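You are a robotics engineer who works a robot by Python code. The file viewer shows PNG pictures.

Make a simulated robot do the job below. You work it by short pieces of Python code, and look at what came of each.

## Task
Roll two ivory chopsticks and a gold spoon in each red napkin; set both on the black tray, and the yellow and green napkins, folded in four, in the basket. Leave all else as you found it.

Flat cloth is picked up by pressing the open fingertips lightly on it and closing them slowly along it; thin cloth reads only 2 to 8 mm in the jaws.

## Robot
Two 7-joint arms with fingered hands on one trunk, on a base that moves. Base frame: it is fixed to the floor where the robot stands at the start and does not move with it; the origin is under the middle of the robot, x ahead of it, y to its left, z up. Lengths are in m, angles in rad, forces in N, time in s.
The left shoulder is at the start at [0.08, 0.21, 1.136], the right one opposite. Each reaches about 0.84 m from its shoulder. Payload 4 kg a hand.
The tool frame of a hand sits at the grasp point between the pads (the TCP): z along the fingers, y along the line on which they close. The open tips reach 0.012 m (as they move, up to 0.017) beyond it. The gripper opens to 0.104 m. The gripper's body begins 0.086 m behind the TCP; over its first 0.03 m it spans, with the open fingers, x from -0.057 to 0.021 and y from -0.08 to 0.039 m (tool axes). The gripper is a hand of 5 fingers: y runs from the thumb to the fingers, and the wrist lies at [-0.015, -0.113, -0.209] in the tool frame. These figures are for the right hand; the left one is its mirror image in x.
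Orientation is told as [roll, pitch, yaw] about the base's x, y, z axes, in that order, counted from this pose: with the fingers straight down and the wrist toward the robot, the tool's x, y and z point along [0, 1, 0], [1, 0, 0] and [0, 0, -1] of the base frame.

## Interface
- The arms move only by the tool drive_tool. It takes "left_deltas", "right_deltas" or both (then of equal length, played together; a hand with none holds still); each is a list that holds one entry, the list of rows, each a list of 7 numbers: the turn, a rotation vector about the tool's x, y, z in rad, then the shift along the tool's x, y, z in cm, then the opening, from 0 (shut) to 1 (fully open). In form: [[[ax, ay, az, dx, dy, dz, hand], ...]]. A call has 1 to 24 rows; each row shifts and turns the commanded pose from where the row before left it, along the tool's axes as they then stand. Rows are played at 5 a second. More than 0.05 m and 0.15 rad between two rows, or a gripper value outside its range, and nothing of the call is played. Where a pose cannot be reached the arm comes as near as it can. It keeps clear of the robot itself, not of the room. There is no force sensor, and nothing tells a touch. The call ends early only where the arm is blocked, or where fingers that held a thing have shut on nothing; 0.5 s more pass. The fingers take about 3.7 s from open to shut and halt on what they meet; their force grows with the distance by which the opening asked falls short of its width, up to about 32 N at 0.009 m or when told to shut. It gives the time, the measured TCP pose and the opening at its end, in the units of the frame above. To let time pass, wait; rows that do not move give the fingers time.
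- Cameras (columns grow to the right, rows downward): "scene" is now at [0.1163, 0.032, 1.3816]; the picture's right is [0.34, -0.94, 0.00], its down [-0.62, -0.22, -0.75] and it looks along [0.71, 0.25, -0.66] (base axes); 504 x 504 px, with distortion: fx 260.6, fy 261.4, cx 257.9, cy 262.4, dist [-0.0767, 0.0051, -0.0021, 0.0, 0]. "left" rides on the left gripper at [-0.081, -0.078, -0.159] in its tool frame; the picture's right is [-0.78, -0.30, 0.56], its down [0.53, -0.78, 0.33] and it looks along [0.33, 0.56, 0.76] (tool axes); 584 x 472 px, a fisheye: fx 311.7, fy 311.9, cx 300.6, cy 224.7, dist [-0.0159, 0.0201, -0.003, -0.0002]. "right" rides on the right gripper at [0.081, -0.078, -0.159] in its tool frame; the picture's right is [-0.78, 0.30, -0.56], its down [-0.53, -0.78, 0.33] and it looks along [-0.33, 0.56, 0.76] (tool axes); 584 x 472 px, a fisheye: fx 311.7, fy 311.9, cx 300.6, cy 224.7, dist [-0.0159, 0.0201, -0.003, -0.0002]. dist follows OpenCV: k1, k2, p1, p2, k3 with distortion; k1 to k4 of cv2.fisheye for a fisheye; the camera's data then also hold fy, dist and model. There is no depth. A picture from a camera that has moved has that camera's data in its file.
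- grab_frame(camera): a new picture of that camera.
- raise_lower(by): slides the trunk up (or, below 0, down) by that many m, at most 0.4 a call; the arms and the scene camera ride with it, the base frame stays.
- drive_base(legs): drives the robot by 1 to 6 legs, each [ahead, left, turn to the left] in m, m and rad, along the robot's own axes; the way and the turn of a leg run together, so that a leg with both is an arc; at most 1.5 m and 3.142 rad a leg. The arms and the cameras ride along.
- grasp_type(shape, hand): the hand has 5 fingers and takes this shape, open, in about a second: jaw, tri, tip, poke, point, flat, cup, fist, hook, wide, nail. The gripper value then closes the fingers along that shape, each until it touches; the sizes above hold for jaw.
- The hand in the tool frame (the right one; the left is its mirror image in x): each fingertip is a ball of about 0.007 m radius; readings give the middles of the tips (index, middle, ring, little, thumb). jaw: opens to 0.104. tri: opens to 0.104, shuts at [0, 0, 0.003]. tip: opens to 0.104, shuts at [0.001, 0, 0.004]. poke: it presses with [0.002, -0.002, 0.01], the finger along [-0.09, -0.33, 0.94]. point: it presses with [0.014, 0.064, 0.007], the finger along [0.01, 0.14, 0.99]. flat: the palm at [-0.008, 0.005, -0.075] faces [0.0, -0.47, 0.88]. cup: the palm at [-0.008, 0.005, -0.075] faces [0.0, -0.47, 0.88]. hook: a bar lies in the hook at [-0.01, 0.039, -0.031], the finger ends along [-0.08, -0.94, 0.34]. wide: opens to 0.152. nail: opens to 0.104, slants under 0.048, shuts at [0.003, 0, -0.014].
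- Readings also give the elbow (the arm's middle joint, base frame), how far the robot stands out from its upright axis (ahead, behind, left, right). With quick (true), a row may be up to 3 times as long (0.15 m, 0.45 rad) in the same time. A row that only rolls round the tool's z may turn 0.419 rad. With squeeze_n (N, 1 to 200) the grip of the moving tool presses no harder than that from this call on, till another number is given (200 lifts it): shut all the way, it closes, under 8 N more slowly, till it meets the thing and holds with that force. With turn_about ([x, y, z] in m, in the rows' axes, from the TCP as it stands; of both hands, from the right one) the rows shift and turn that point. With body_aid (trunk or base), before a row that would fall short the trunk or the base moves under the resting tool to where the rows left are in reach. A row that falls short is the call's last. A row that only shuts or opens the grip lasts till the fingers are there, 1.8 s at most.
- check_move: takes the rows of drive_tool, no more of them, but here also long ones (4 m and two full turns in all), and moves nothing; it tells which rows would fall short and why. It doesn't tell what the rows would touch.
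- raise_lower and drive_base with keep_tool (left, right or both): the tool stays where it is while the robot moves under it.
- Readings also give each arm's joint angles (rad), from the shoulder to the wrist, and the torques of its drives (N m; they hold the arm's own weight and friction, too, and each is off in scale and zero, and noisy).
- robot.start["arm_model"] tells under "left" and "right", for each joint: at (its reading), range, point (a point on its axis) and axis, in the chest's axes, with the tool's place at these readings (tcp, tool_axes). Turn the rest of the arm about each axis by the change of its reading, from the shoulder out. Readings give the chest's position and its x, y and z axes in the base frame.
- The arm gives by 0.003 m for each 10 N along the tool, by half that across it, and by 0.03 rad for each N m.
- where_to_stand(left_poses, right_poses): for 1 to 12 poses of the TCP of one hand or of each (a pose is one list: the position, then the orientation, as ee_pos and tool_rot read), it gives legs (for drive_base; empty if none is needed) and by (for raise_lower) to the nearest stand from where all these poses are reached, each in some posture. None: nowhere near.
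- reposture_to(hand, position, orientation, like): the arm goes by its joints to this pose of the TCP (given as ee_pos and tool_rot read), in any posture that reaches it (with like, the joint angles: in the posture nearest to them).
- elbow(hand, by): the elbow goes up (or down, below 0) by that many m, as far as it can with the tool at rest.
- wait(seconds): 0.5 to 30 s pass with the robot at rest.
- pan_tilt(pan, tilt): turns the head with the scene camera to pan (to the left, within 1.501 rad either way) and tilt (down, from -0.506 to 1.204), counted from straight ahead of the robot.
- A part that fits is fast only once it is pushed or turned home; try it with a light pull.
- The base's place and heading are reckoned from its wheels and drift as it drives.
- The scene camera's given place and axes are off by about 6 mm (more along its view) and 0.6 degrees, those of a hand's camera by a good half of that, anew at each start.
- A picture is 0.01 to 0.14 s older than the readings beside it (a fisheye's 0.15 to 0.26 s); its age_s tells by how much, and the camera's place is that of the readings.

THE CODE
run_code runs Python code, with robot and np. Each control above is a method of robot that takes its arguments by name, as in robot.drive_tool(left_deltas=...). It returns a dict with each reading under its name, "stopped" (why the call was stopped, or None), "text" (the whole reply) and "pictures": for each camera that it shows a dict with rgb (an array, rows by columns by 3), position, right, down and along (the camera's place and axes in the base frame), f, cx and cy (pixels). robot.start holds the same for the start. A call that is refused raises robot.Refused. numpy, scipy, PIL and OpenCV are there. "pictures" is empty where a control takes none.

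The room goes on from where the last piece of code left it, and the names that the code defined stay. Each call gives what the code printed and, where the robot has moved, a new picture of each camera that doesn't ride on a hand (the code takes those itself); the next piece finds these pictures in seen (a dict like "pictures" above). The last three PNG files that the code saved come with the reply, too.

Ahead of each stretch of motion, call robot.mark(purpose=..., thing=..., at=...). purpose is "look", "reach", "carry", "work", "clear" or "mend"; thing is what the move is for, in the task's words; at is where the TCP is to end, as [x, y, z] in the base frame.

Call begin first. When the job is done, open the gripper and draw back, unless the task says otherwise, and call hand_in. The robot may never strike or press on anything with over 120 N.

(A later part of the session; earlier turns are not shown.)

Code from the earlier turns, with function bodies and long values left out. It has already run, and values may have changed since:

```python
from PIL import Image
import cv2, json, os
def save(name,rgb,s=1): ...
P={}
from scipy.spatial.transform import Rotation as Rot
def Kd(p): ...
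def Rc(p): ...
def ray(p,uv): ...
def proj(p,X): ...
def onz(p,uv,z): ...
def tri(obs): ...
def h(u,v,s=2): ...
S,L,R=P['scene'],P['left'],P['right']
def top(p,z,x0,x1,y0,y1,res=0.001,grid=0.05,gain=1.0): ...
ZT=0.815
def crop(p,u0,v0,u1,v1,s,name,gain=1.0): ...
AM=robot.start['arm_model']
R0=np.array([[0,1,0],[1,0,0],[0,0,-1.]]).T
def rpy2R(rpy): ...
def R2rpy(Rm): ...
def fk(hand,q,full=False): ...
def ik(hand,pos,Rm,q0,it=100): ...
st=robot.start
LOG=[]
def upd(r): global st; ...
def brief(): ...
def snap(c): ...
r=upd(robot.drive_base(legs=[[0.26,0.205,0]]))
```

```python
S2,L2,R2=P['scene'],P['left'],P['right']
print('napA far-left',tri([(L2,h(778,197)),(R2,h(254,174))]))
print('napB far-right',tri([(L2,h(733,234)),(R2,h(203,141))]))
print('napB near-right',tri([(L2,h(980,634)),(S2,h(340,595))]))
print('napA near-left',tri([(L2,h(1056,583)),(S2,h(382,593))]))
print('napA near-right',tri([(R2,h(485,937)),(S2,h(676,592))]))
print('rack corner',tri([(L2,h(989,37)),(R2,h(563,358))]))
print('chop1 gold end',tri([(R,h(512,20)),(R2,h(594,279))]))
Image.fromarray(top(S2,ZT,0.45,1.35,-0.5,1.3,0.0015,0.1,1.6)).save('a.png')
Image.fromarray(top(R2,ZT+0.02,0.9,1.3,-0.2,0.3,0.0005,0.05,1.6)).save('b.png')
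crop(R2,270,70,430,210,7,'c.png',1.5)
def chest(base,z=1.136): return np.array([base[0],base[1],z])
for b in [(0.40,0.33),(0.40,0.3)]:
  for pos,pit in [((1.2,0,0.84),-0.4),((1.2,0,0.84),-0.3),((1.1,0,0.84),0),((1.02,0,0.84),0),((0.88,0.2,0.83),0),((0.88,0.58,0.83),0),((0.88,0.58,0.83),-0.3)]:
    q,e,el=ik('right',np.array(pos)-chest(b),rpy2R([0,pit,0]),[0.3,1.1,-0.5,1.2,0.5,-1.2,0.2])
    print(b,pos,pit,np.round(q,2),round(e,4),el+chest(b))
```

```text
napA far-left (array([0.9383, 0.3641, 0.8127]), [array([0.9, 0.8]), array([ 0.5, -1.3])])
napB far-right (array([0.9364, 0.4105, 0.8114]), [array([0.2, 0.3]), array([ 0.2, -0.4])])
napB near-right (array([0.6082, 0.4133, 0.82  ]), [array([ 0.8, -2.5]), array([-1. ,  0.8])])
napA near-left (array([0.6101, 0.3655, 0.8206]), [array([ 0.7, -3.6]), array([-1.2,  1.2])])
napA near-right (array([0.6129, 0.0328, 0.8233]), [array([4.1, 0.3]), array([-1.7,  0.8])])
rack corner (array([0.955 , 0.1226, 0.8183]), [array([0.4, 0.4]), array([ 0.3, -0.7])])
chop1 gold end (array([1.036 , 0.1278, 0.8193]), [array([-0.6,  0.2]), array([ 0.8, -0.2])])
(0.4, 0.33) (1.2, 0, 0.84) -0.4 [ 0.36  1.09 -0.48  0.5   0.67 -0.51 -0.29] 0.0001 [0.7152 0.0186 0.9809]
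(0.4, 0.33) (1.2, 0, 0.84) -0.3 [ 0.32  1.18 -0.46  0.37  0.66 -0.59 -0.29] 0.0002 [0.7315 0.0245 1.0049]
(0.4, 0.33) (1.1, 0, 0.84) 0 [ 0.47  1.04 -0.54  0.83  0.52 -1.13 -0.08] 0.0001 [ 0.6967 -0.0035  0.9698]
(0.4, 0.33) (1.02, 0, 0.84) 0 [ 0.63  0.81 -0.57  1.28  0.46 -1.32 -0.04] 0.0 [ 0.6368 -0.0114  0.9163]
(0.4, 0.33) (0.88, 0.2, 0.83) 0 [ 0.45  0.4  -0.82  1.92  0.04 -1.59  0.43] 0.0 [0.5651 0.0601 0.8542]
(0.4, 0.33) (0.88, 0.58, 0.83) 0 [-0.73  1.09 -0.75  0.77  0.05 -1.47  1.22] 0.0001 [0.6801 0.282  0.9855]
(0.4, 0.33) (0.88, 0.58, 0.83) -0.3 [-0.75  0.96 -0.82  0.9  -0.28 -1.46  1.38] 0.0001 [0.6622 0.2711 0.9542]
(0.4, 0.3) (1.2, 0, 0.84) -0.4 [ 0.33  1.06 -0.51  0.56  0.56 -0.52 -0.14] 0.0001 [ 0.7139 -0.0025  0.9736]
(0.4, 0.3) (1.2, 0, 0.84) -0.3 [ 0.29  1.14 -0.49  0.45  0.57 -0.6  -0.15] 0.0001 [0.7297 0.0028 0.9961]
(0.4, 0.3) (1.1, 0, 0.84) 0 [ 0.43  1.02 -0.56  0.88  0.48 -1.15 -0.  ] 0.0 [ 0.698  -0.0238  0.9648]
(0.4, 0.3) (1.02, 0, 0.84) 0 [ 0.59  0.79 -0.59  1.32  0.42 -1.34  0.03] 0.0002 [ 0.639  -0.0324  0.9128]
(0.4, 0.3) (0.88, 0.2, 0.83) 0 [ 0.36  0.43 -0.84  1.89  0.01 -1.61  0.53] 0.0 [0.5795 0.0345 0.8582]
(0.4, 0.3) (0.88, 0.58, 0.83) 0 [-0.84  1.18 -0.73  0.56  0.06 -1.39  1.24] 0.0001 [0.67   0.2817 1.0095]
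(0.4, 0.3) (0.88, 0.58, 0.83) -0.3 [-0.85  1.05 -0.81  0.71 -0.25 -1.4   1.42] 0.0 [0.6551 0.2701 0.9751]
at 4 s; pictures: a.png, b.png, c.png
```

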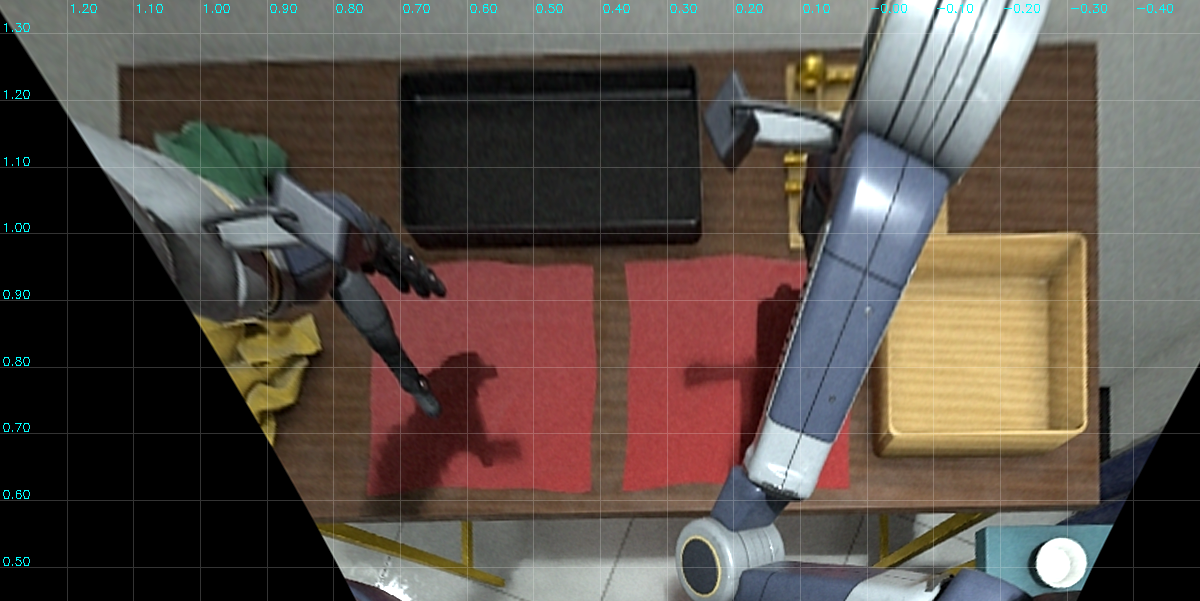

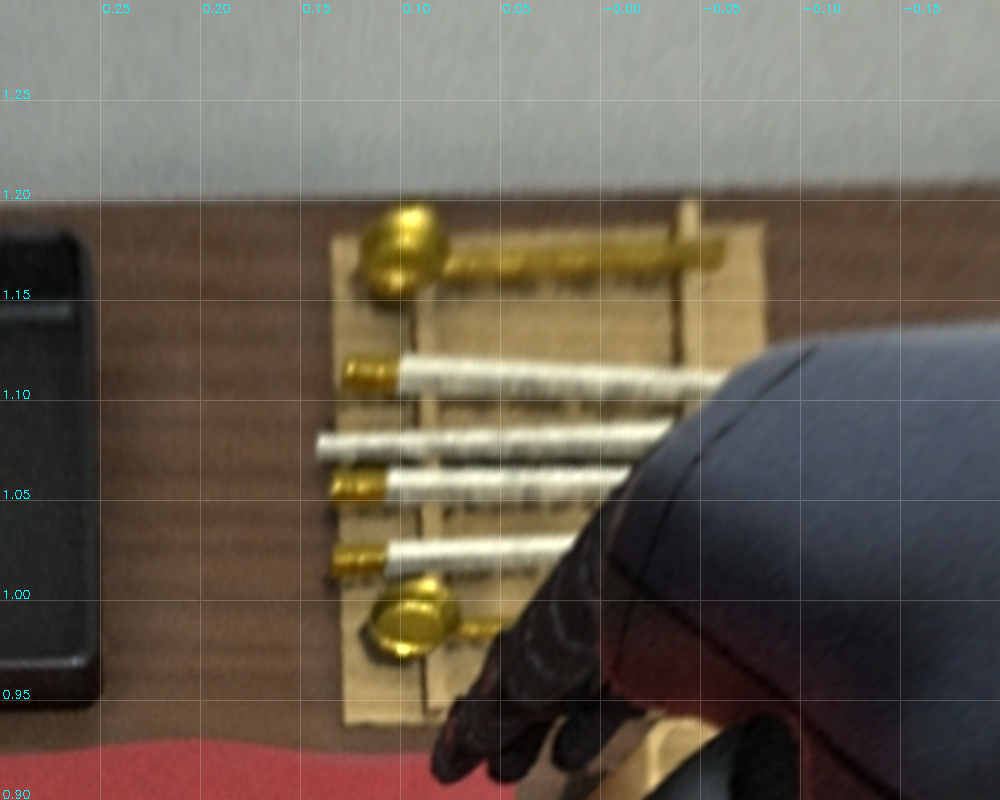

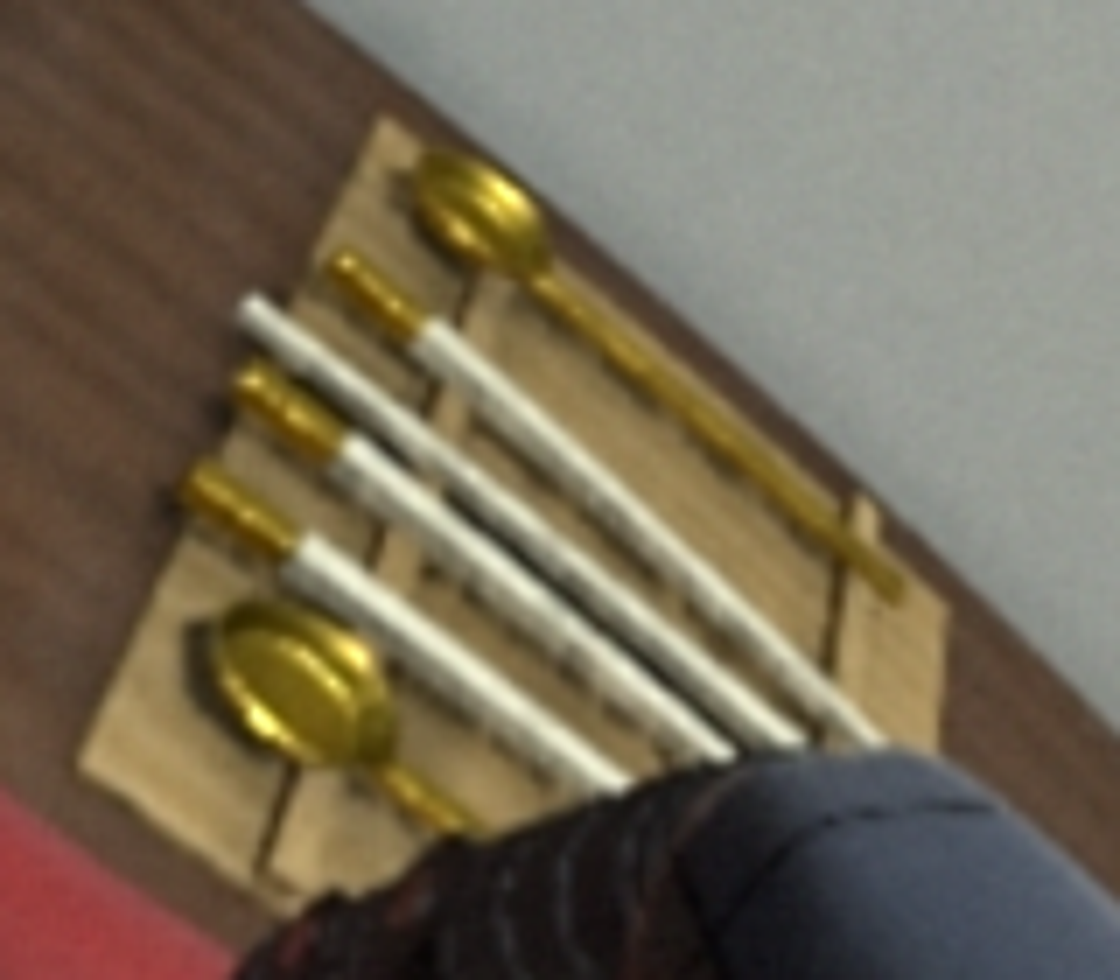

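```python
def pose(hd): return np.array(st[hd+'_ee_pos']),rpy2R(st[hd+'_tool_rot'])
CMD={}
def sync(hd=None,g=None):
    for k in ([hd] if hd else ['left','right']):
        p,Rm=pose(k); CMD[k]=[p,Rm,CMD[k][2] if k in CMD else 1.0]
        if g is not None: CMD[k][2]=g
sync()
from scipy.spatial.transform import Slerp
from scipy.interpolate import PchipInterpolator
def asR(o):
    o=np.array(o,float); return o if o.ndim==2 else rpy2R(o)
def path(hd,wps):
    # wps: (pos,ori,grip,nrows); None keeps. A smooth curve through them
    p,Rm,g=CMD[hd]; T=[0];V=[np.r_[p,0,0,0,g]]; Rs=Rm
    for (pp,oo,gg,n) in wps:
        p=p if pp is None else np.array(pp,float); Rm=Rm if oo is None else asR(oo); g=g if gg is None else gg
        T.append(T[-1]+n); V.append(np.r_[p,Rot.from_matrix(Rm@Rs.T).as_rotvec(),g])
    V=np.array(V); T=np.array(T,float)
    f=PchipInterpolator(np.r_[-1,T,T[-1]+1],np.r_[V[:1],V,V[-1:]]) if EASE else (lambda t:np.array([np.interp(t,T,V[:,i]) for i in range(7)]))
    out=[]
    for t in range(1,int(T[-1])+1):
        v=f(t); out.append((v[:3],Rot.from_rotvec(v[3:6]).as_matrix()@Rs,float(np.clip(v[6],0,1))))
    return out
EASE=True
def rows_of(hd,seq):
    p,Rm,g=CMD[hd]; rows=[]
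    for (p2,R2_,g2) in seq:
        rv=Rot.from_matrix(Rm.T@R2_).as_rotvec(); d=Rm.T@(p2-p)*100
        rows.append([float(x) for x in np.r_[rv,d,g2]]); p,Rm=p2,R2_
    return rows
def play(seqs,check=False,**kw):
    n=max(len(s) for s in seqs.values())
    seqs={k:list(s)+[s[-1]]*(n-len(s)) for k,s in seqs.items()}
    for k,s in seqs.items():
        a=np.array(rows_of(k,s))
        if not check: assert np.linalg.norm(a[:,:3],axis=1).max()<0.15 and np.linalg.norm(a[:,3:6],axis=1).max()<5.0,(k,np.linalg.norm(a[:,:3],axis=1).max(),np.linalg.norm(a[:,3:6],axis=1).max())
    if check:
        stp=int(np.ceil(n/24)); idx=list(range(n-1,-1,-stp))[::-1]
        r=robot.check_move(**{k+'_deltas':[rows_of(k,[s[i] for i in idx])] for k,s in seqs.items()}); print(r['text']); return r
    for i in range(0,n,24):
        r=upd(robot.drive_tool(**{k+'_deltas':[rows_of(k,s[i:i+24])] for k,s in seqs.items()},**kw))
        for k,s in seqs.items(): CMD[k]=list(s[i:i+24][-1])
        if r.get('stopped'):
            print(r['text'][:600]); sync(); return r
    for k in seqs:
        p,Rm=pose(k); print(k,'at',p,'err mm',np.round((p-CMD[k][0])*1000,1),'rot err',np.round(Rot.from_matrix(Rm@CMD[k][1].T).as_rotvec(),3),'w',st[k+'_width'],'elbow',st[k+'_elbow'])
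    return r
def go(left=None,right=None,check=False,**kw):
    seqs={k:path(k,w) for k,w in (('left',left),('right',right)) if w}
    return play(seqs,check,**kw)
def tips(hd):
    p,Rm=pose(hd); return p+np.array(st[hd+'_fingertips'])@Rm.T
robot.mark(purpose='reach',thing='gold spoon',at=[0.99,0.02,0.93])
upd(robot.raise_lower(by=0.08))
upd(robot.drive_base(legs=[[0.143,0.10,0]]))
brief()
ch=np.array(st['chest position'])
q,e,el=ik('right',np.array([0.98,0.02,0.93])-ch,rpy2R([0,-0.1,0]),[0.8,1.1,-0.9,1.3,0.8,-1.3,0.0]); print(q,e,el+ch)
r=upd(robot.reposture_to(hand='right',position=[0.98,0.02,0.93],orientation=[0,-0.1,0],like=[float(x) for x in q]))
sync(); brief()
for c in ['left','right']: save(c+'.png',snap(c)['rgb'],2)
```

```text
left [0.812, 0.6098, 1.0778] [-0.002, 0.002, 0.002] w 0.1038 q [1.335, 1.246, -1.018, 2.147, 1.166, -1.679, 0.565] elb [0.527, 0.797, 1.111]
right [0.9086, 0.226, 1.0468] [-0.002, 0.002, 0.002] w 0.1038 q [-0.963, 1.0, 0.829, 1.829, -0.777, -1.721, -0.302] elb [0.607, 0.31, 1.043]
base [0.4022, 0.3071, 0.0] chest [0.4019, 0.3117, 1.2166] t 7.5
[ 0.938   0.7844 -1.029   1.6002  0.5359 -1.2433  0.2437] 3.563823670366362e-05 [ 0.5871 -0.0748  0.9968]
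left [0.8119, 0.609, 1.0782] [0.0, 0.002, 0.002] w 0.1038 q [1.337, 1.246, -1.016, 2.147, 1.166, -1.679, 0.562] elb [0.527, 0.797, 1.111]
right [0.98, 0.0205, 0.9302] [-0.003, -0.103, 0.002] w 0.1038 q [0.92, 0.752, -0.981, 1.614, 0.51, -1.26, 0.216] elb [0.586, -0.067, 0.99]
base [0.4021, 0.3071, 0.0] chest [0.4016, 0.31, 1.2165] t 11.9
at 12 s; pictures: scene, left.png, right.png
```

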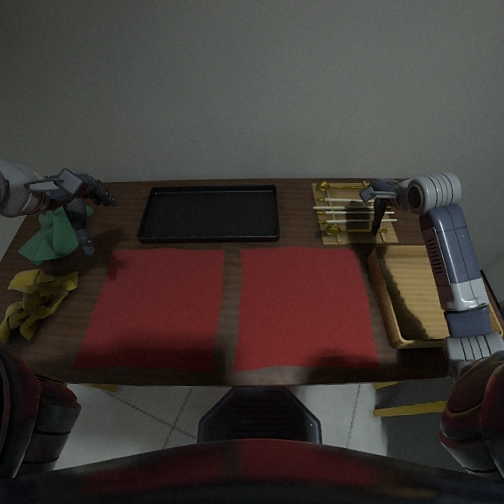

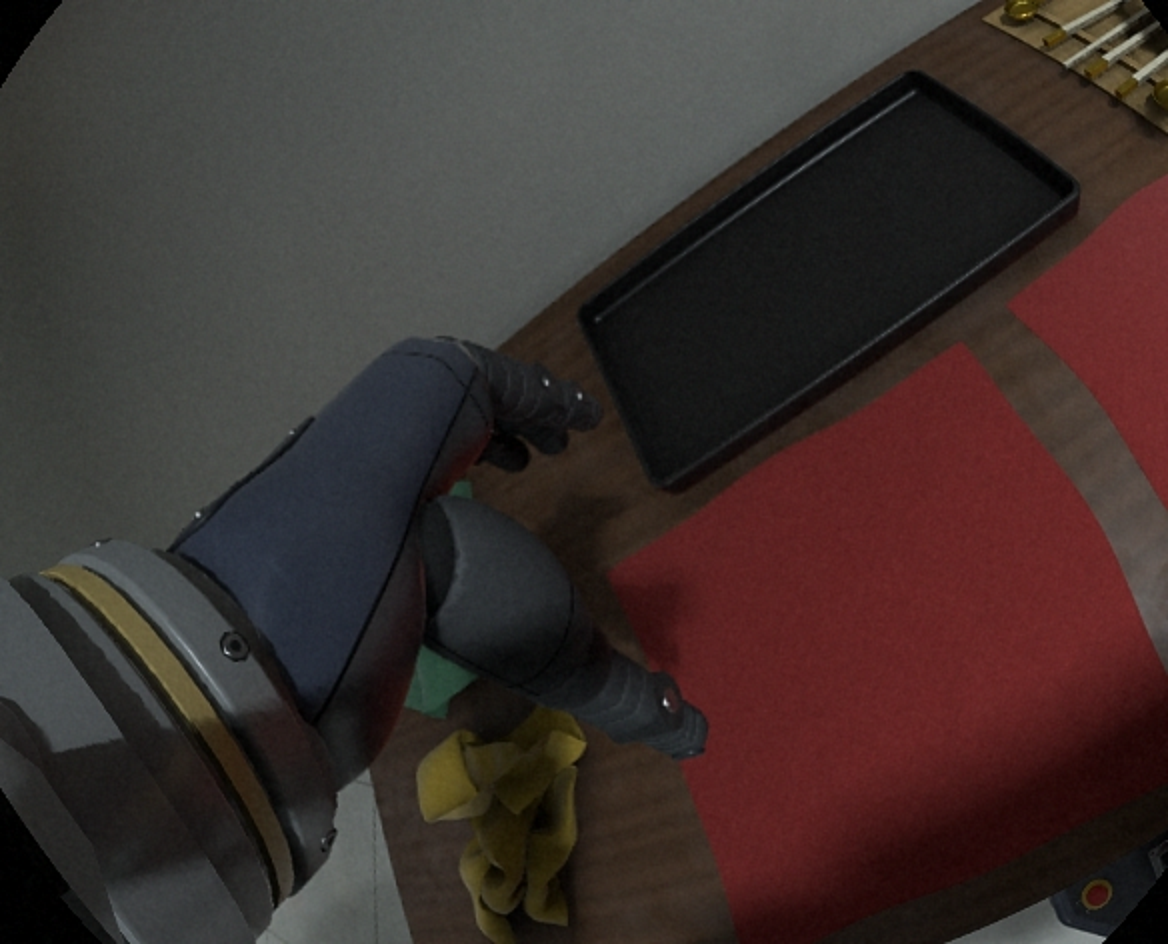

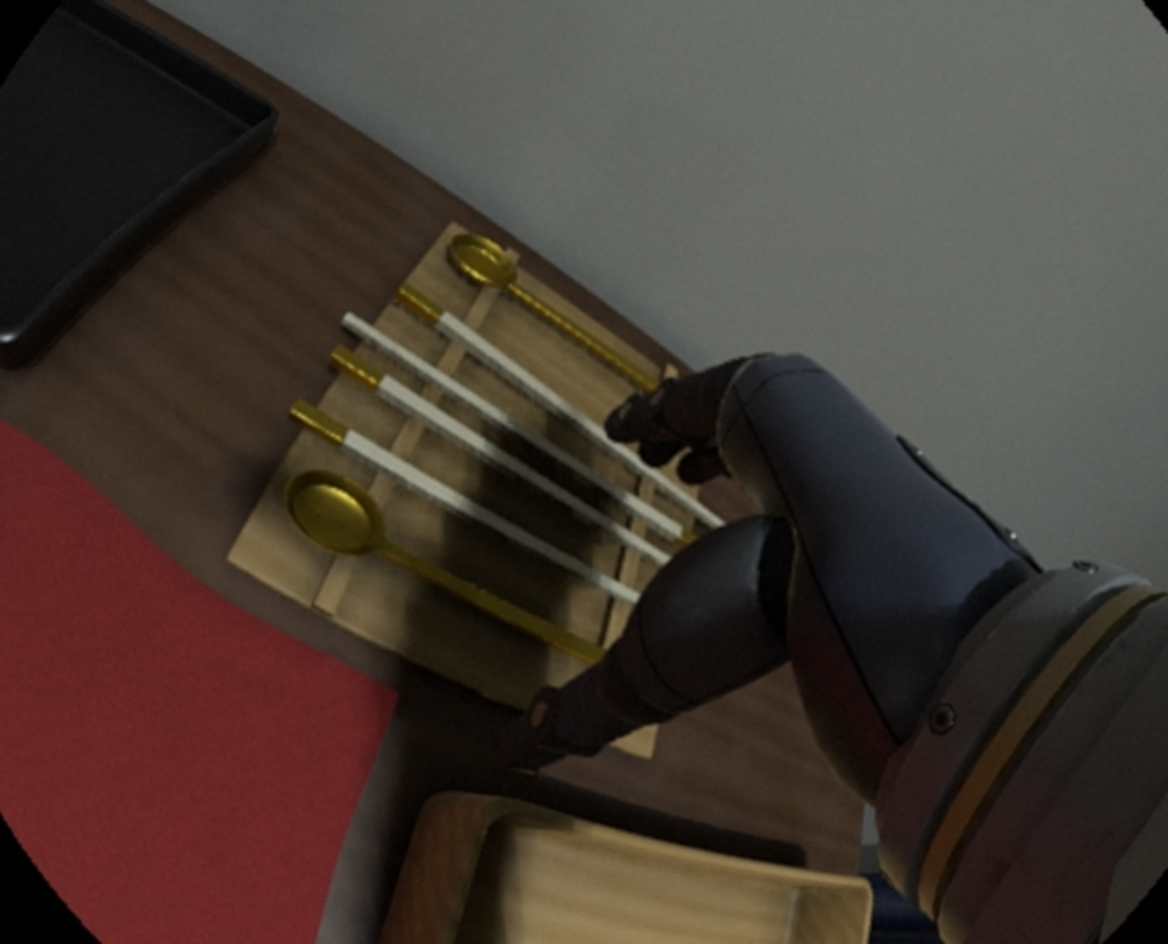

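```python
def snapn(c,n=4):
    ims=[snap(c) for i in range(n)]; p=dict(ims[-1]); p['rgb']=np.mean([i['rgb'].astype(float) for i in ims],0).round().astype(np.uint8); P[c]=p; return p
S3,L3,R3=snapn('scene'),snapn('left'),snapn('right')
def crop(p,u0,v0,u1,v1,s,name,gain=1.0,gam=1.0,pts=None):
    a=255*np.clip(p['rgb'][v0:v1,u0:u1].astype(float)*gain/255,0,1)**gam
    im=np.array(Image.fromarray(a.astype(np.uint8)).resize((int((u1-u0)*s),int((v1-v0)*s)),Image.BICUBIC))
    if pts is not None:
        for uv in proj(p,pts): cv2.circle(im,(int(round((uv[0]-u0+.5)*s-.5)),int(round((uv[1]-v0+.5)*s-.5))),3,(0,255,255),1)
    Image.fromarray(im).save(name)
    return lambda u,v: np.array([u0+(u+.5)/s-.5,v0+(v+.5)/s-.5])
fR=crop(R3,100,100,380,400,4,'a.png',1.6,pts=tips('right'))
fS=crop(S3,300,170,410,260,10,'b.png',2.0)
fL=crop(L3,480,0,584,80,10,'c.png',1.6)
```

```text
at 12 s; pictures: a.png, b.png, c.png
```

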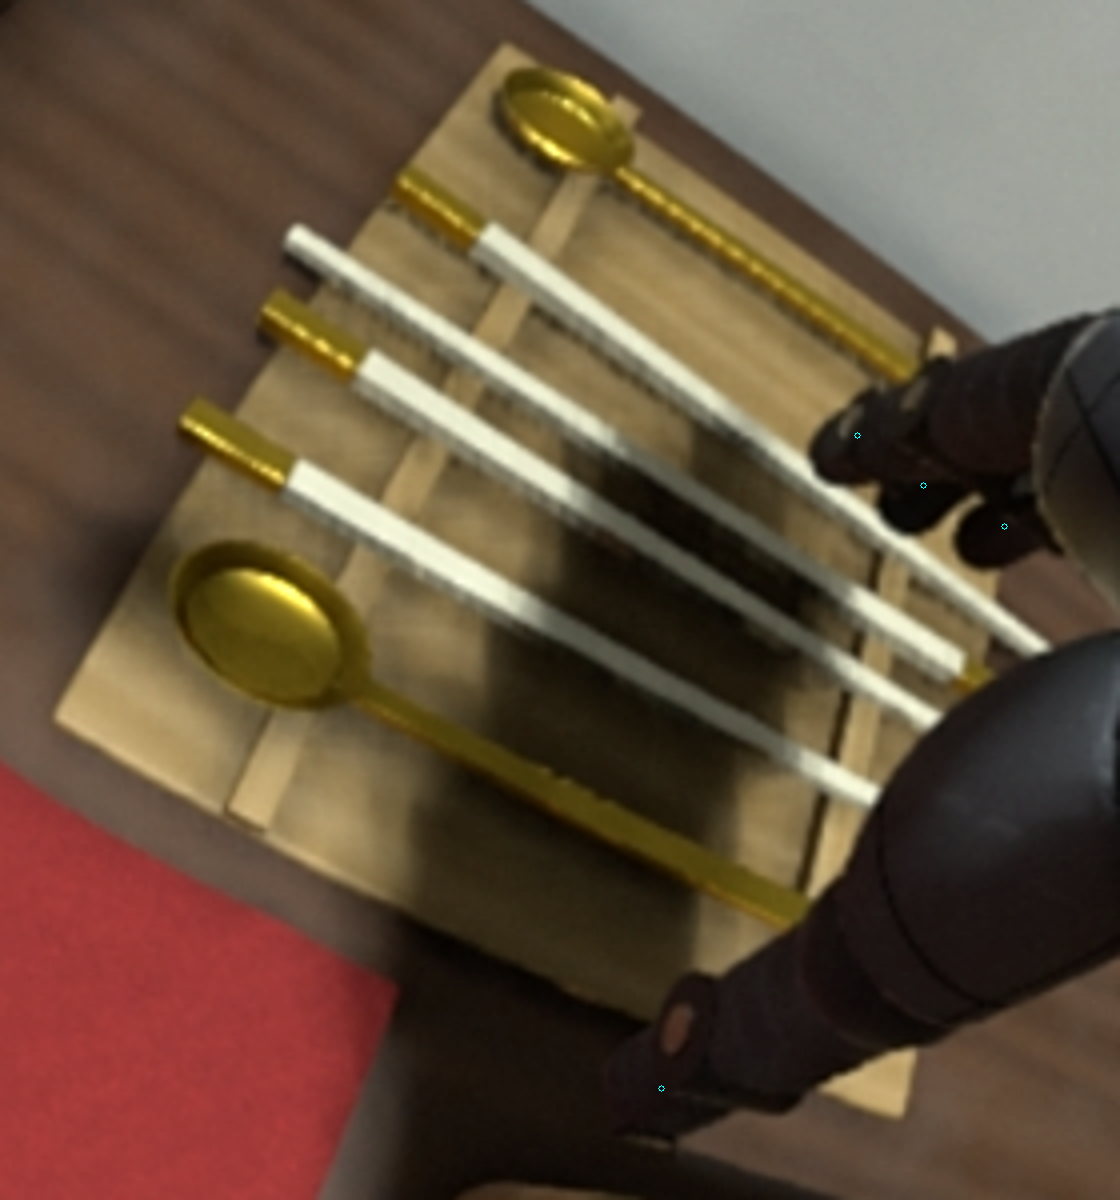

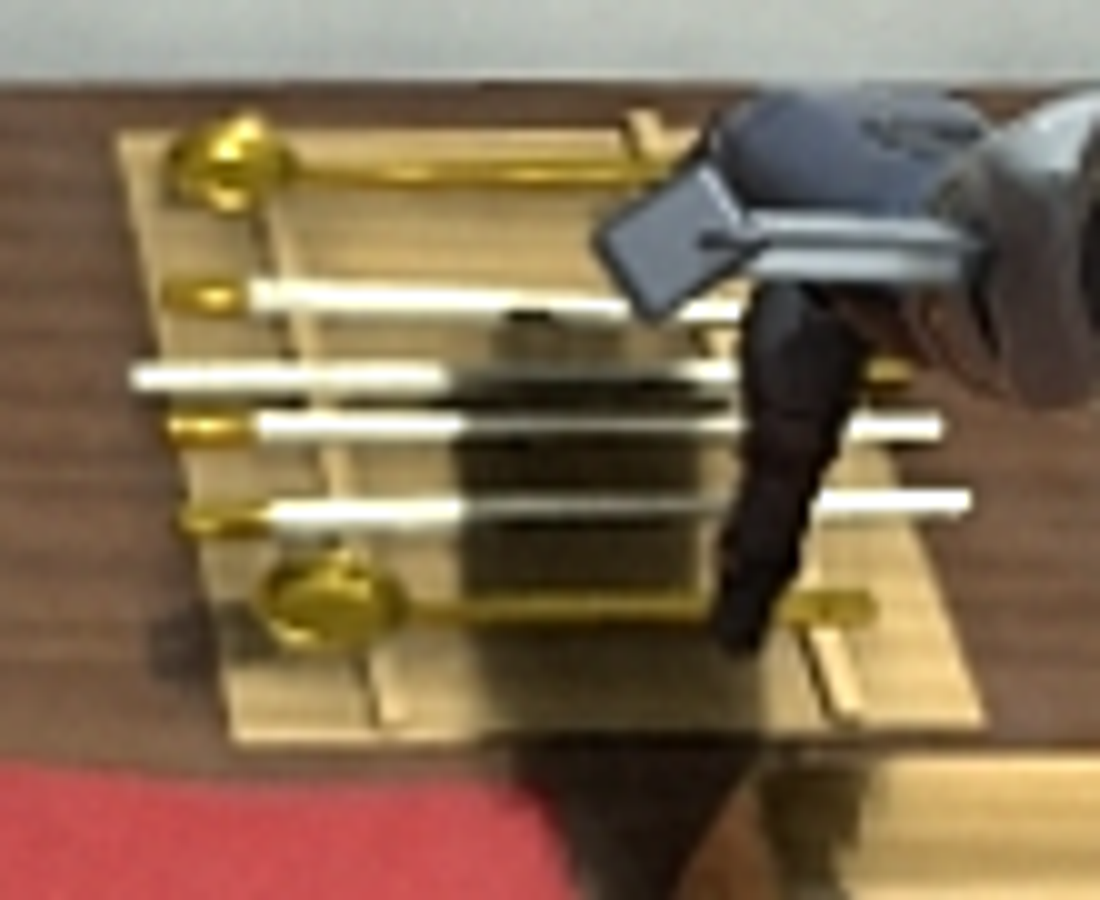

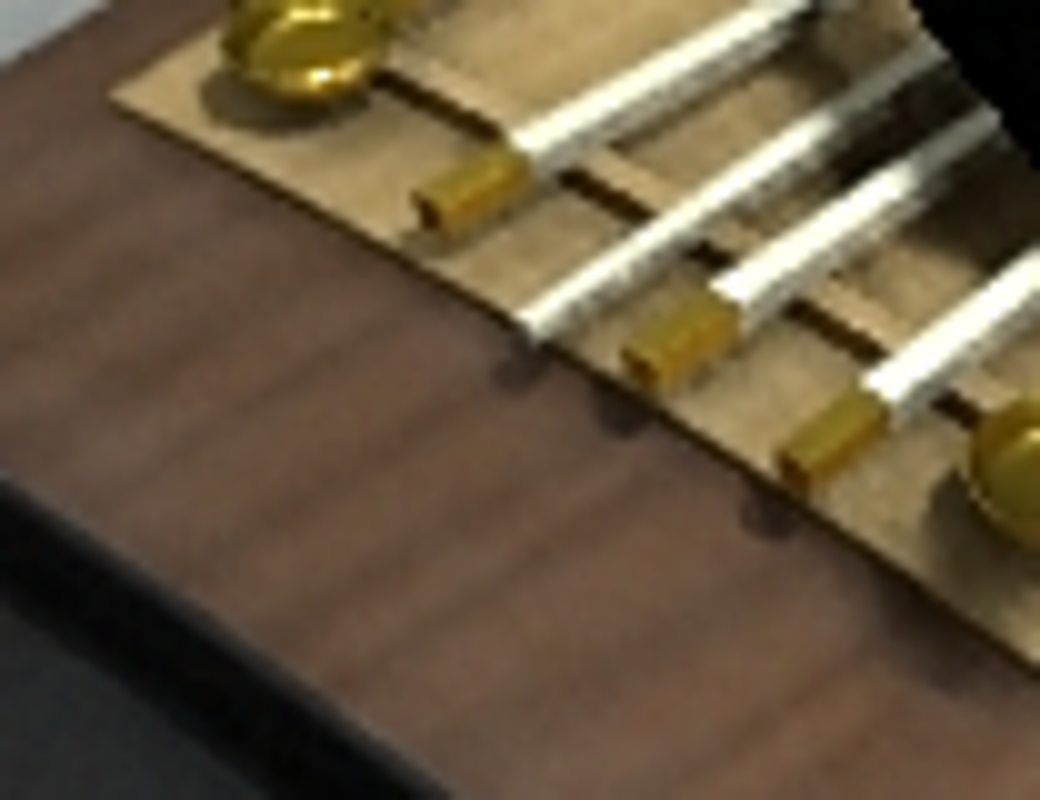

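```python
from scipy.optimize import least_squares
def red(p):
    a=p['rgb'].astype(np.float32)+1; return cv2.GaussianBlur((a[...,0]-a[...,1])/(a[...,0]+a[...,1]),(0,0),0.6)
def sub(p,uv,w=4):
    c=cv2.cornerSubPix(red(p),np.array([[uv]],np.float32),(w,w),(-1,-1),(3,50,1e-3))[0,0]
    return c if np.linalg.norm(c-uv)<2.5 else np.array(uv)
IM={'S1':(S,'scene',0),'L1':(L,'left',0),'R1':(R,'right',0),'S2':(S2,'scene',1),'L2':(L2,'left',1),'R2':(R2,'right',1),'S3':(S3,'scene',2),'L3':(L3,'left',2),'R3':(R3,'right',2)}
fR2=lambda u,v: np.array([270+(u+.5)/7-.5,70+(v+.5)/7-.5])
OB={
'tAnr':{'S1':h(640,602),'L1':h(963,162),'R1':h(339,359),'S2':h(676,592),'R2':h(485,937),'S3':h(378,368,1)},
'tAfr':{'S1':h(673,467),'L1':h(752,15),'R1':h(549,114),'L2':h(1068,5),'R3':h(398,694)},
'tAfl':{'S1':h(502,438),'L1':h(510,197),'S2':h(417,384),'L2':h(778,197),'R2':h(254,174),'L3':h(1008,305),'S3':h(241,249,1)},
'tAnl':{'S1':h(424,548),'S2':h(382,593),'L2':h(1056,583),'S3':h(234,371,1)},
'tBfr':{'S1':h(479,433),'L1':h(481,226),'S2':h(384,389),'L2':h(733,234),'R2':h(203,141),'L3':h(961,343),'S3':h(224,251,1)},
'tBnr':{'S2':h(340,595),'L2':h(980,634),'S3':h(213,371,1)},
'tBnl':{'S2':h(74,594),'L2':h(514,839),'S3':h(76,366,1)},
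'tBfl':{'S1':h(340,408),'L3':h(608,577),'S3':h(116,251,1),'R2':h(48,27)},
}
for k,o in OB.items():
    for i in o: o[i]=sub(IM[i][0],o[i])
OB.update({
'rk_nl':{'L2':h(989,37),'R2':fR2(78,764),'R3':fR(53,717),'S3':fS(232,742)},
'rk_fl':{'R2':fR2(385,114),'R3':fR(506,41),'S3':fS(115,133),'L3':fL(108,95)},
'rk_nr':{'R3':fR(903,1116),'S3':fS(988,724)},
'c1':{'R2':fR2(297,555),'R3':fR(292,474),'S3':fS(268,517),'L3':fL(878,402)},
'c2':{'R2':fR2(340,452),'R3':fR(364,363),'S3':fS(257,428),'L3':fL(727,304)},
'c3':{'R2':fR2(246,305),'R3':fR(293,236),'S3':fS(130,378),'L3':fL(525,330)},
'c4':{'R2':fR2(423,335),'R3':fR(482,235),'S3':fS(247,294),'L3':fL(520,158)},
'rail1':{'R3':fR(246,818),'S3':fS(394,718),'R2':fR2(287,882)},
'rail1f':{'R3':fR(627,100)},
'rail2f':{'R3':fR(946,332),'S3':fS(640,113),'R2':fR2(864,497)},
's1':{'R2':fR2(303,683),'R3':fR(270,625),'S3':fS(330,600)},
's2':{'R2':fR2(482,213),'R3':fR(565,120),'S3':fS(232,162)},
})
del OB['rail1f']
BASE={0:(0.0012,-0.004),1:(0.2574,0.2098),2:(0.4021,0.3071)}
def corr(p,c,b=None,b0=None):
    q=dict(p); M=Rc(p); q['position']=np.array(p['position'])+M@c[:3]; M=M@Rot.from_rotvec(c[3:6]).as_matrix()
    if b is not None:
        Z=Rot.from_rotvec([0,0,b[2]]).as_matrix(); o=np.r_[b0,0]; q['position']=Z@(q['position']-o)+o+np.r_[b[:2],0]; M=Z@M
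    q['right'],q['down'],q['along']=M.T; return q
names=list(OB); X0=np.array([tri([(IM[i][0],uv) for i,uv in OB[k].items()])[0] for k in names])
def unpack(x):
    return {'scene':x[0:6],'left':x[6:12],'right':x[12:18]},{0:x[18:21],1:x[21:24],2:np.zeros(3)},x[24],x[25:].reshape(-1,3)
def res(x):
    C,B,z,X=unpack(x); out=[]
    cams={i:corr(p,C[c],B[s],BASE[s]) for i,(p,c,s) in IM.items()}
    for k,Xk in zip(names,X):
        for i,uv in OB[k].items(): out+=list((proj(cams[i],Xk)[0]-uv)/0.6)
        if k[0]=='t': out.append((Xk[2]-z)/0.0005)
    out+=list(C['scene']/np.r_[.004,.004,.007,.007,.007,.007])+list(C['left']/np.r_[.0025,.0025,.004,.004,.004,.004])+list(C['right']/np.r_[.0025,.0025,.004,.004,.004,.004])
    out+=list(B[0]/[.008,.008,.008])+list(B[1]/[.005,.005,.005])
    return np.array(out)
sol=least_squares(res,np.r_[np.zeros(24),0.813,X0.ravel()],loss='soft_l1',x_scale=0.01)
C,B,z,X=unpack(sol.x); cov=np.linalg.inv(sol.jac.T@sol.jac); sd=np.sqrt(np.diag(cov))
print(C,B,z,sd[24],np.sqrt(np.mean(sol.fun**2)))
for k,Xk,s_ in zip(names,X,sd[25:].reshape(-1,3)): print(k,Xk,s_)
PT=dict(zip(names,X))
```

```text
{'scene': array([-0.0014,  0.0009,  0.0007, -0.0137, -0.0044, -0.0018]), 'left': array([-0.0005,  0.0042, -0.0017,  0.0009, -0.0003, -0.0042]), 'right': array([ 0.0022,  0.0014, -0.0039,  0.0075, -0.0024,  0.0033])} {0: array([0.0005, 0.0007, 0.0019]), 1: array([-0.0009,  0.0008,  0.0017]), 2: array([0., 0., 0.])} 0.8143278295745378 0.003352347622292979 6.433386091792704
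tAnr [0.608  0.0338 0.8142] [0.0025 0.003  0.0034]
tAfr [0.9428 0.0313 0.8145] [0.0029 0.0027 0.0034]
tAfl [0.9387 0.3684 0.8145] [0.0026 0.0025 0.0034]
tAnl [0.6038 0.3706 0.8143] [0.0023 0.0024 0.0034]
tBfr [0.9351 0.4149 0.8143] [0.0025 0.0025 0.0034]
tBnr [0.602  0.4176 0.8144] [0.0024 0.0025 0.0034]
tBnl [0.5969 0.7499 0.8143] [0.0028 0.0038 0.0034]
tBfl [0.929  0.7452 0.8141] [0.0031 0.0047 0.0034]
rk_nl [0.9548 0.1256 0.8192] [0.0027 0.0025 0.0035]
rk_fl [1.2164 0.1333 0.8204] [0.0038 0.0027 0.0035]
rk_nr [ 0.9607 -0.1034  0.8222] [0.0036 0.0049 0.0061]
c1 [1.0289 0.1077 0.8327] [0.003  0.0025 0.0035]
c2 [1.066  0.1078 0.8328] [0.0032 0.0026 0.0035]
c3 [1.0887 0.1426 0.8307] [0.0032 0.0025 0.0034]
c4 [1.1247 0.1012 0.8325] [0.0035 0.0026 0.0035]
rail1 [0.9558 0.0797 0.8274] [0.0028 0.0025 0.0038]
rail2f [ 1.2302 -0.0547  0.8225] [0.0125 0.0061 0.0092]
s1 [0.9931 0.095  0.8361] [0.003  0.0025 0.0039]
s2 [1.1811 0.1011 0.8366] [0.0054 0.0027 0.0047]
at 12 s; pictures: none, as the robot has not moved
```

```python
cams={i:corr(p,C[c],B[s],BASE[s]) for i,(p,c,s) in IM.items()}
for k in names:
    print(k,{i:tuple(np.round(proj(cams[i],PT[k])[0]-uv,1)) for i,uv in OB[k].items() if np.linalg.norm(proj(cams[i],PT[k])[0]-uv)>1.0})
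Image.fromarray(top(cams['R3'],0.833,0.92,1.25,-0.15,0.18,0.0003,0.01*5,1.6)).save('a.png')
Image.fromarray(top(cams['S3'],0.833,0.92,1.25,-0.15,0.18,0.0003,0.01*5,2.0)).save('b.png')
Image.fromarray(top(cams['S3'],0.814,0.5,1.3,-0.4,1.2,0.0013,0.1,2.2)).save('c.png')
```

```text
tAnr {}
tAfr {'S1': (np.float64(-0.1), np.float64(1.4)), 'R1': (np.float64(0.2), np.float64(1.0))}
tAfl {'S2': (np.float64(-0.7), np.float64(0.7))}
tAnl {'S1': (np.float64(1.0), np.float64(0.1))}
tBfr {}
tBnr {'S3': (np.float64(1.1), np.float64(-1.1))}
tBnl {'S2': (np.float64(1.4), np.float64(-0.3)), 'S3': (np.float64(-2.6), np.float64(1.6))}
tBfl {'L3': (np.float64(1.6), np.float64(-2.2)), 'S3': (np.float64(-2.3), np.float64(0.0)), 'R2': (np.float64(-47.1), np.float64(-22.4))}
rk_nl {}
rk_fl {}
rk_nr {}
c1 {}
c2 {}
c3 {}
c4 {}
rail1 {}
rail2f {}
s1 {}
s2 {}
at 12 s; pictures: a.png, b.png, c.png
```

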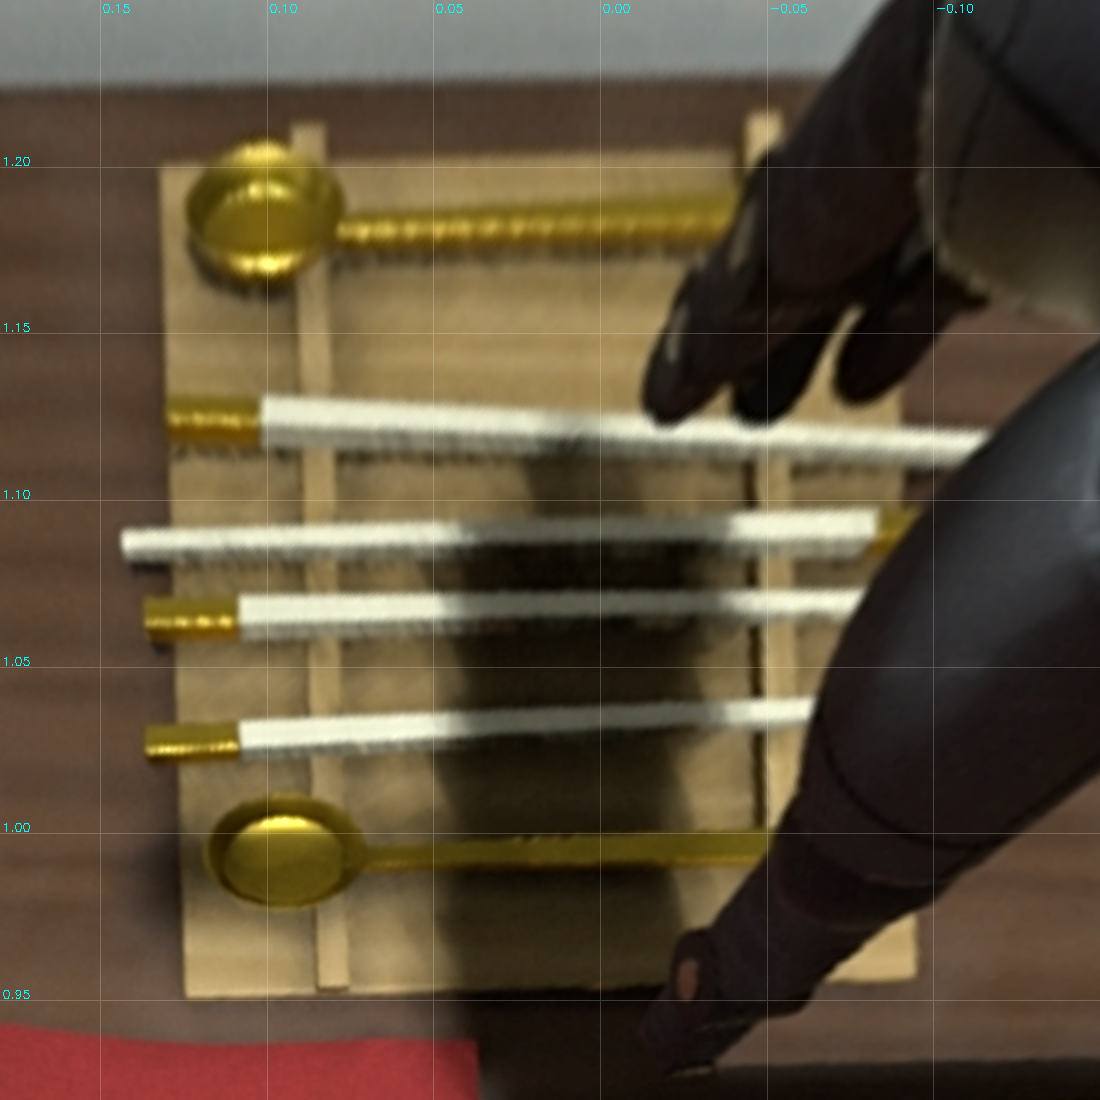

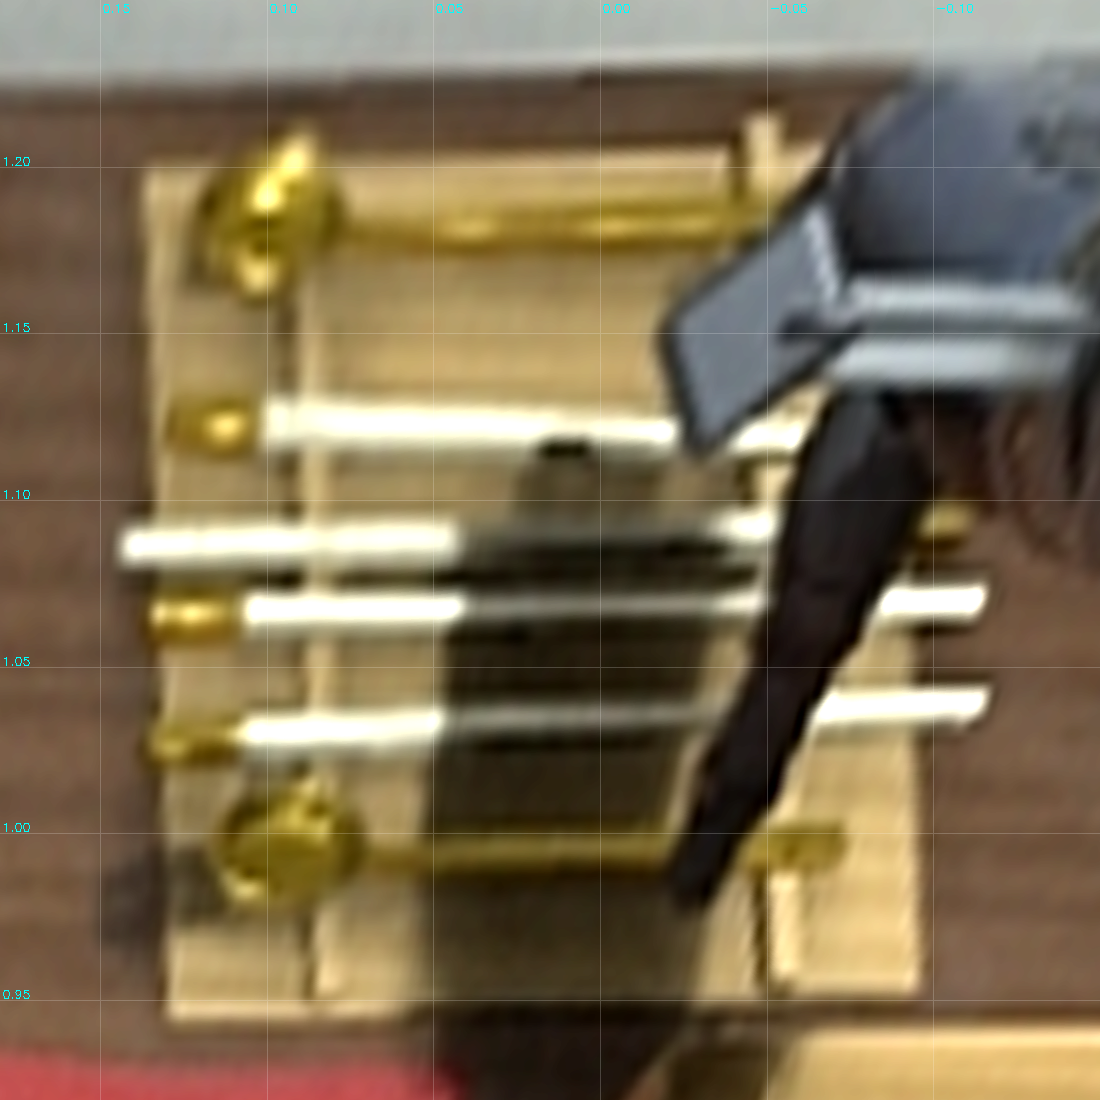

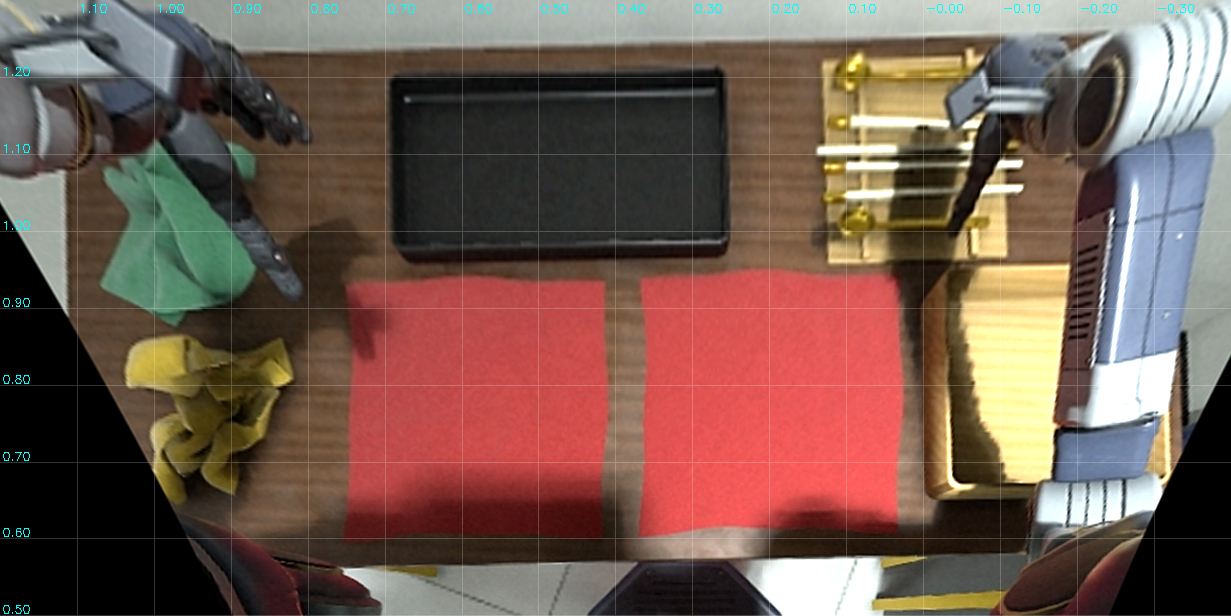

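```python
del OB['tBfl']['R2']; del OB['tBfl']['L3']; del OB['tBnl']['S3']; del OB['tBfl']['S3']
del OB['tBfl']
names=list(OB); X0=np.array([PT[k] for k in names])
sol=least_squares(res,np.r_[sol.x[:25],X0.ravel()],loss='soft_l1',x_scale=0.01)
C,B,z,X=unpack(sol.x); PT=dict(zip(names,X)); print(C,z,np.sqrt(np.mean(sol.fun**2)))
for k in ['tAfr','tAfl','rk_nl','rail1','c1','c2','c3','c4','s1','s2']: print(k,PT[k])
def cam(c,n=3): return corr(snapn(c,n),C[c])
robot.mark(purpose='reach',thing='two ivory chopsticks',at=[1.077,0.015,0.838])
go(right=[([1.076,0.015,0.865],[0,0,0.026],0.40,9)])
print(st['right_fingertips']); brief()
R4=cam('right')
f=crop(R4,120,120,440,440,3.5,'a.png',1.8,pts=tips('right'))
Image.fromarray(top(R4,0.833,0.92,1.25,-0.15,0.18,0.0003,0.05,1.8)).save('b.png')
```

```text
{'scene': array([-0.0016,  0.0019,  0.0014, -0.012 , -0.0027, -0.0023]), 'left': array([-0.0004,  0.0027, -0.0046, -0.0013, -0.0006, -0.0037]), 'right': array([ 0.0017,  0.0001, -0.005 ,  0.0037,  0.0022,  0.0014])} 0.8164095117581827 0.5546601375769971
tAfr [0.9421 0.0312 0.8165]
tAfl [0.9376 0.3673 0.8165]
rk_nl [0.9543 0.1252 0.8211]
rail1 [0.9551 0.0796 0.8297]
c1 [1.0278 0.1073 0.8349]
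c2 [1.0648 0.1073 0.8349]
c3 [1.0875 0.1419 0.8325]
c4 [1.1235 0.1007 0.8344]
s1 [0.9923 0.0948 0.8382]
s2 [1.1798 0.1004 0.8384]
right at [1.076  0.0149 0.8646] err mm [ 0.  -0.1 -0.4] rot err [ 0.002  0.002 -0.005] w 0.0387 elbow [0.666, -0.0471, 1.033]
[[0.0063, 0.0241, 0.0037], [-0.0113, 0.0279, 0.0034], [-0.0276, 0.0281, -0.0001], [-0.0429, 0.0296, -0.012], [0.0013, -0.0237, 0.0019]]
left [0.8118, 0.609, 1.0782] [0.0, 0.002, 0.002] w 0.1038 q [1.339, 1.246, -1.016, 2.149, 1.166, -1.679, 0.562] elb [0.526, 0.797, 1.111]
right [1.076, 0.0149, 0.8646] [0.002, 0.002, 0.021] w 0.0387 q [0.602, 0.953, -0.901, 0.97, 0.639, -1.018, 0.099] elb [0.666, -0.0471, 1.033]
base [0.4021, 0.3071, 0.0] chest [0.402, 0.31, 1.2165] t 14.1
at 14 s; pictures: scene, a.png, b.png
```

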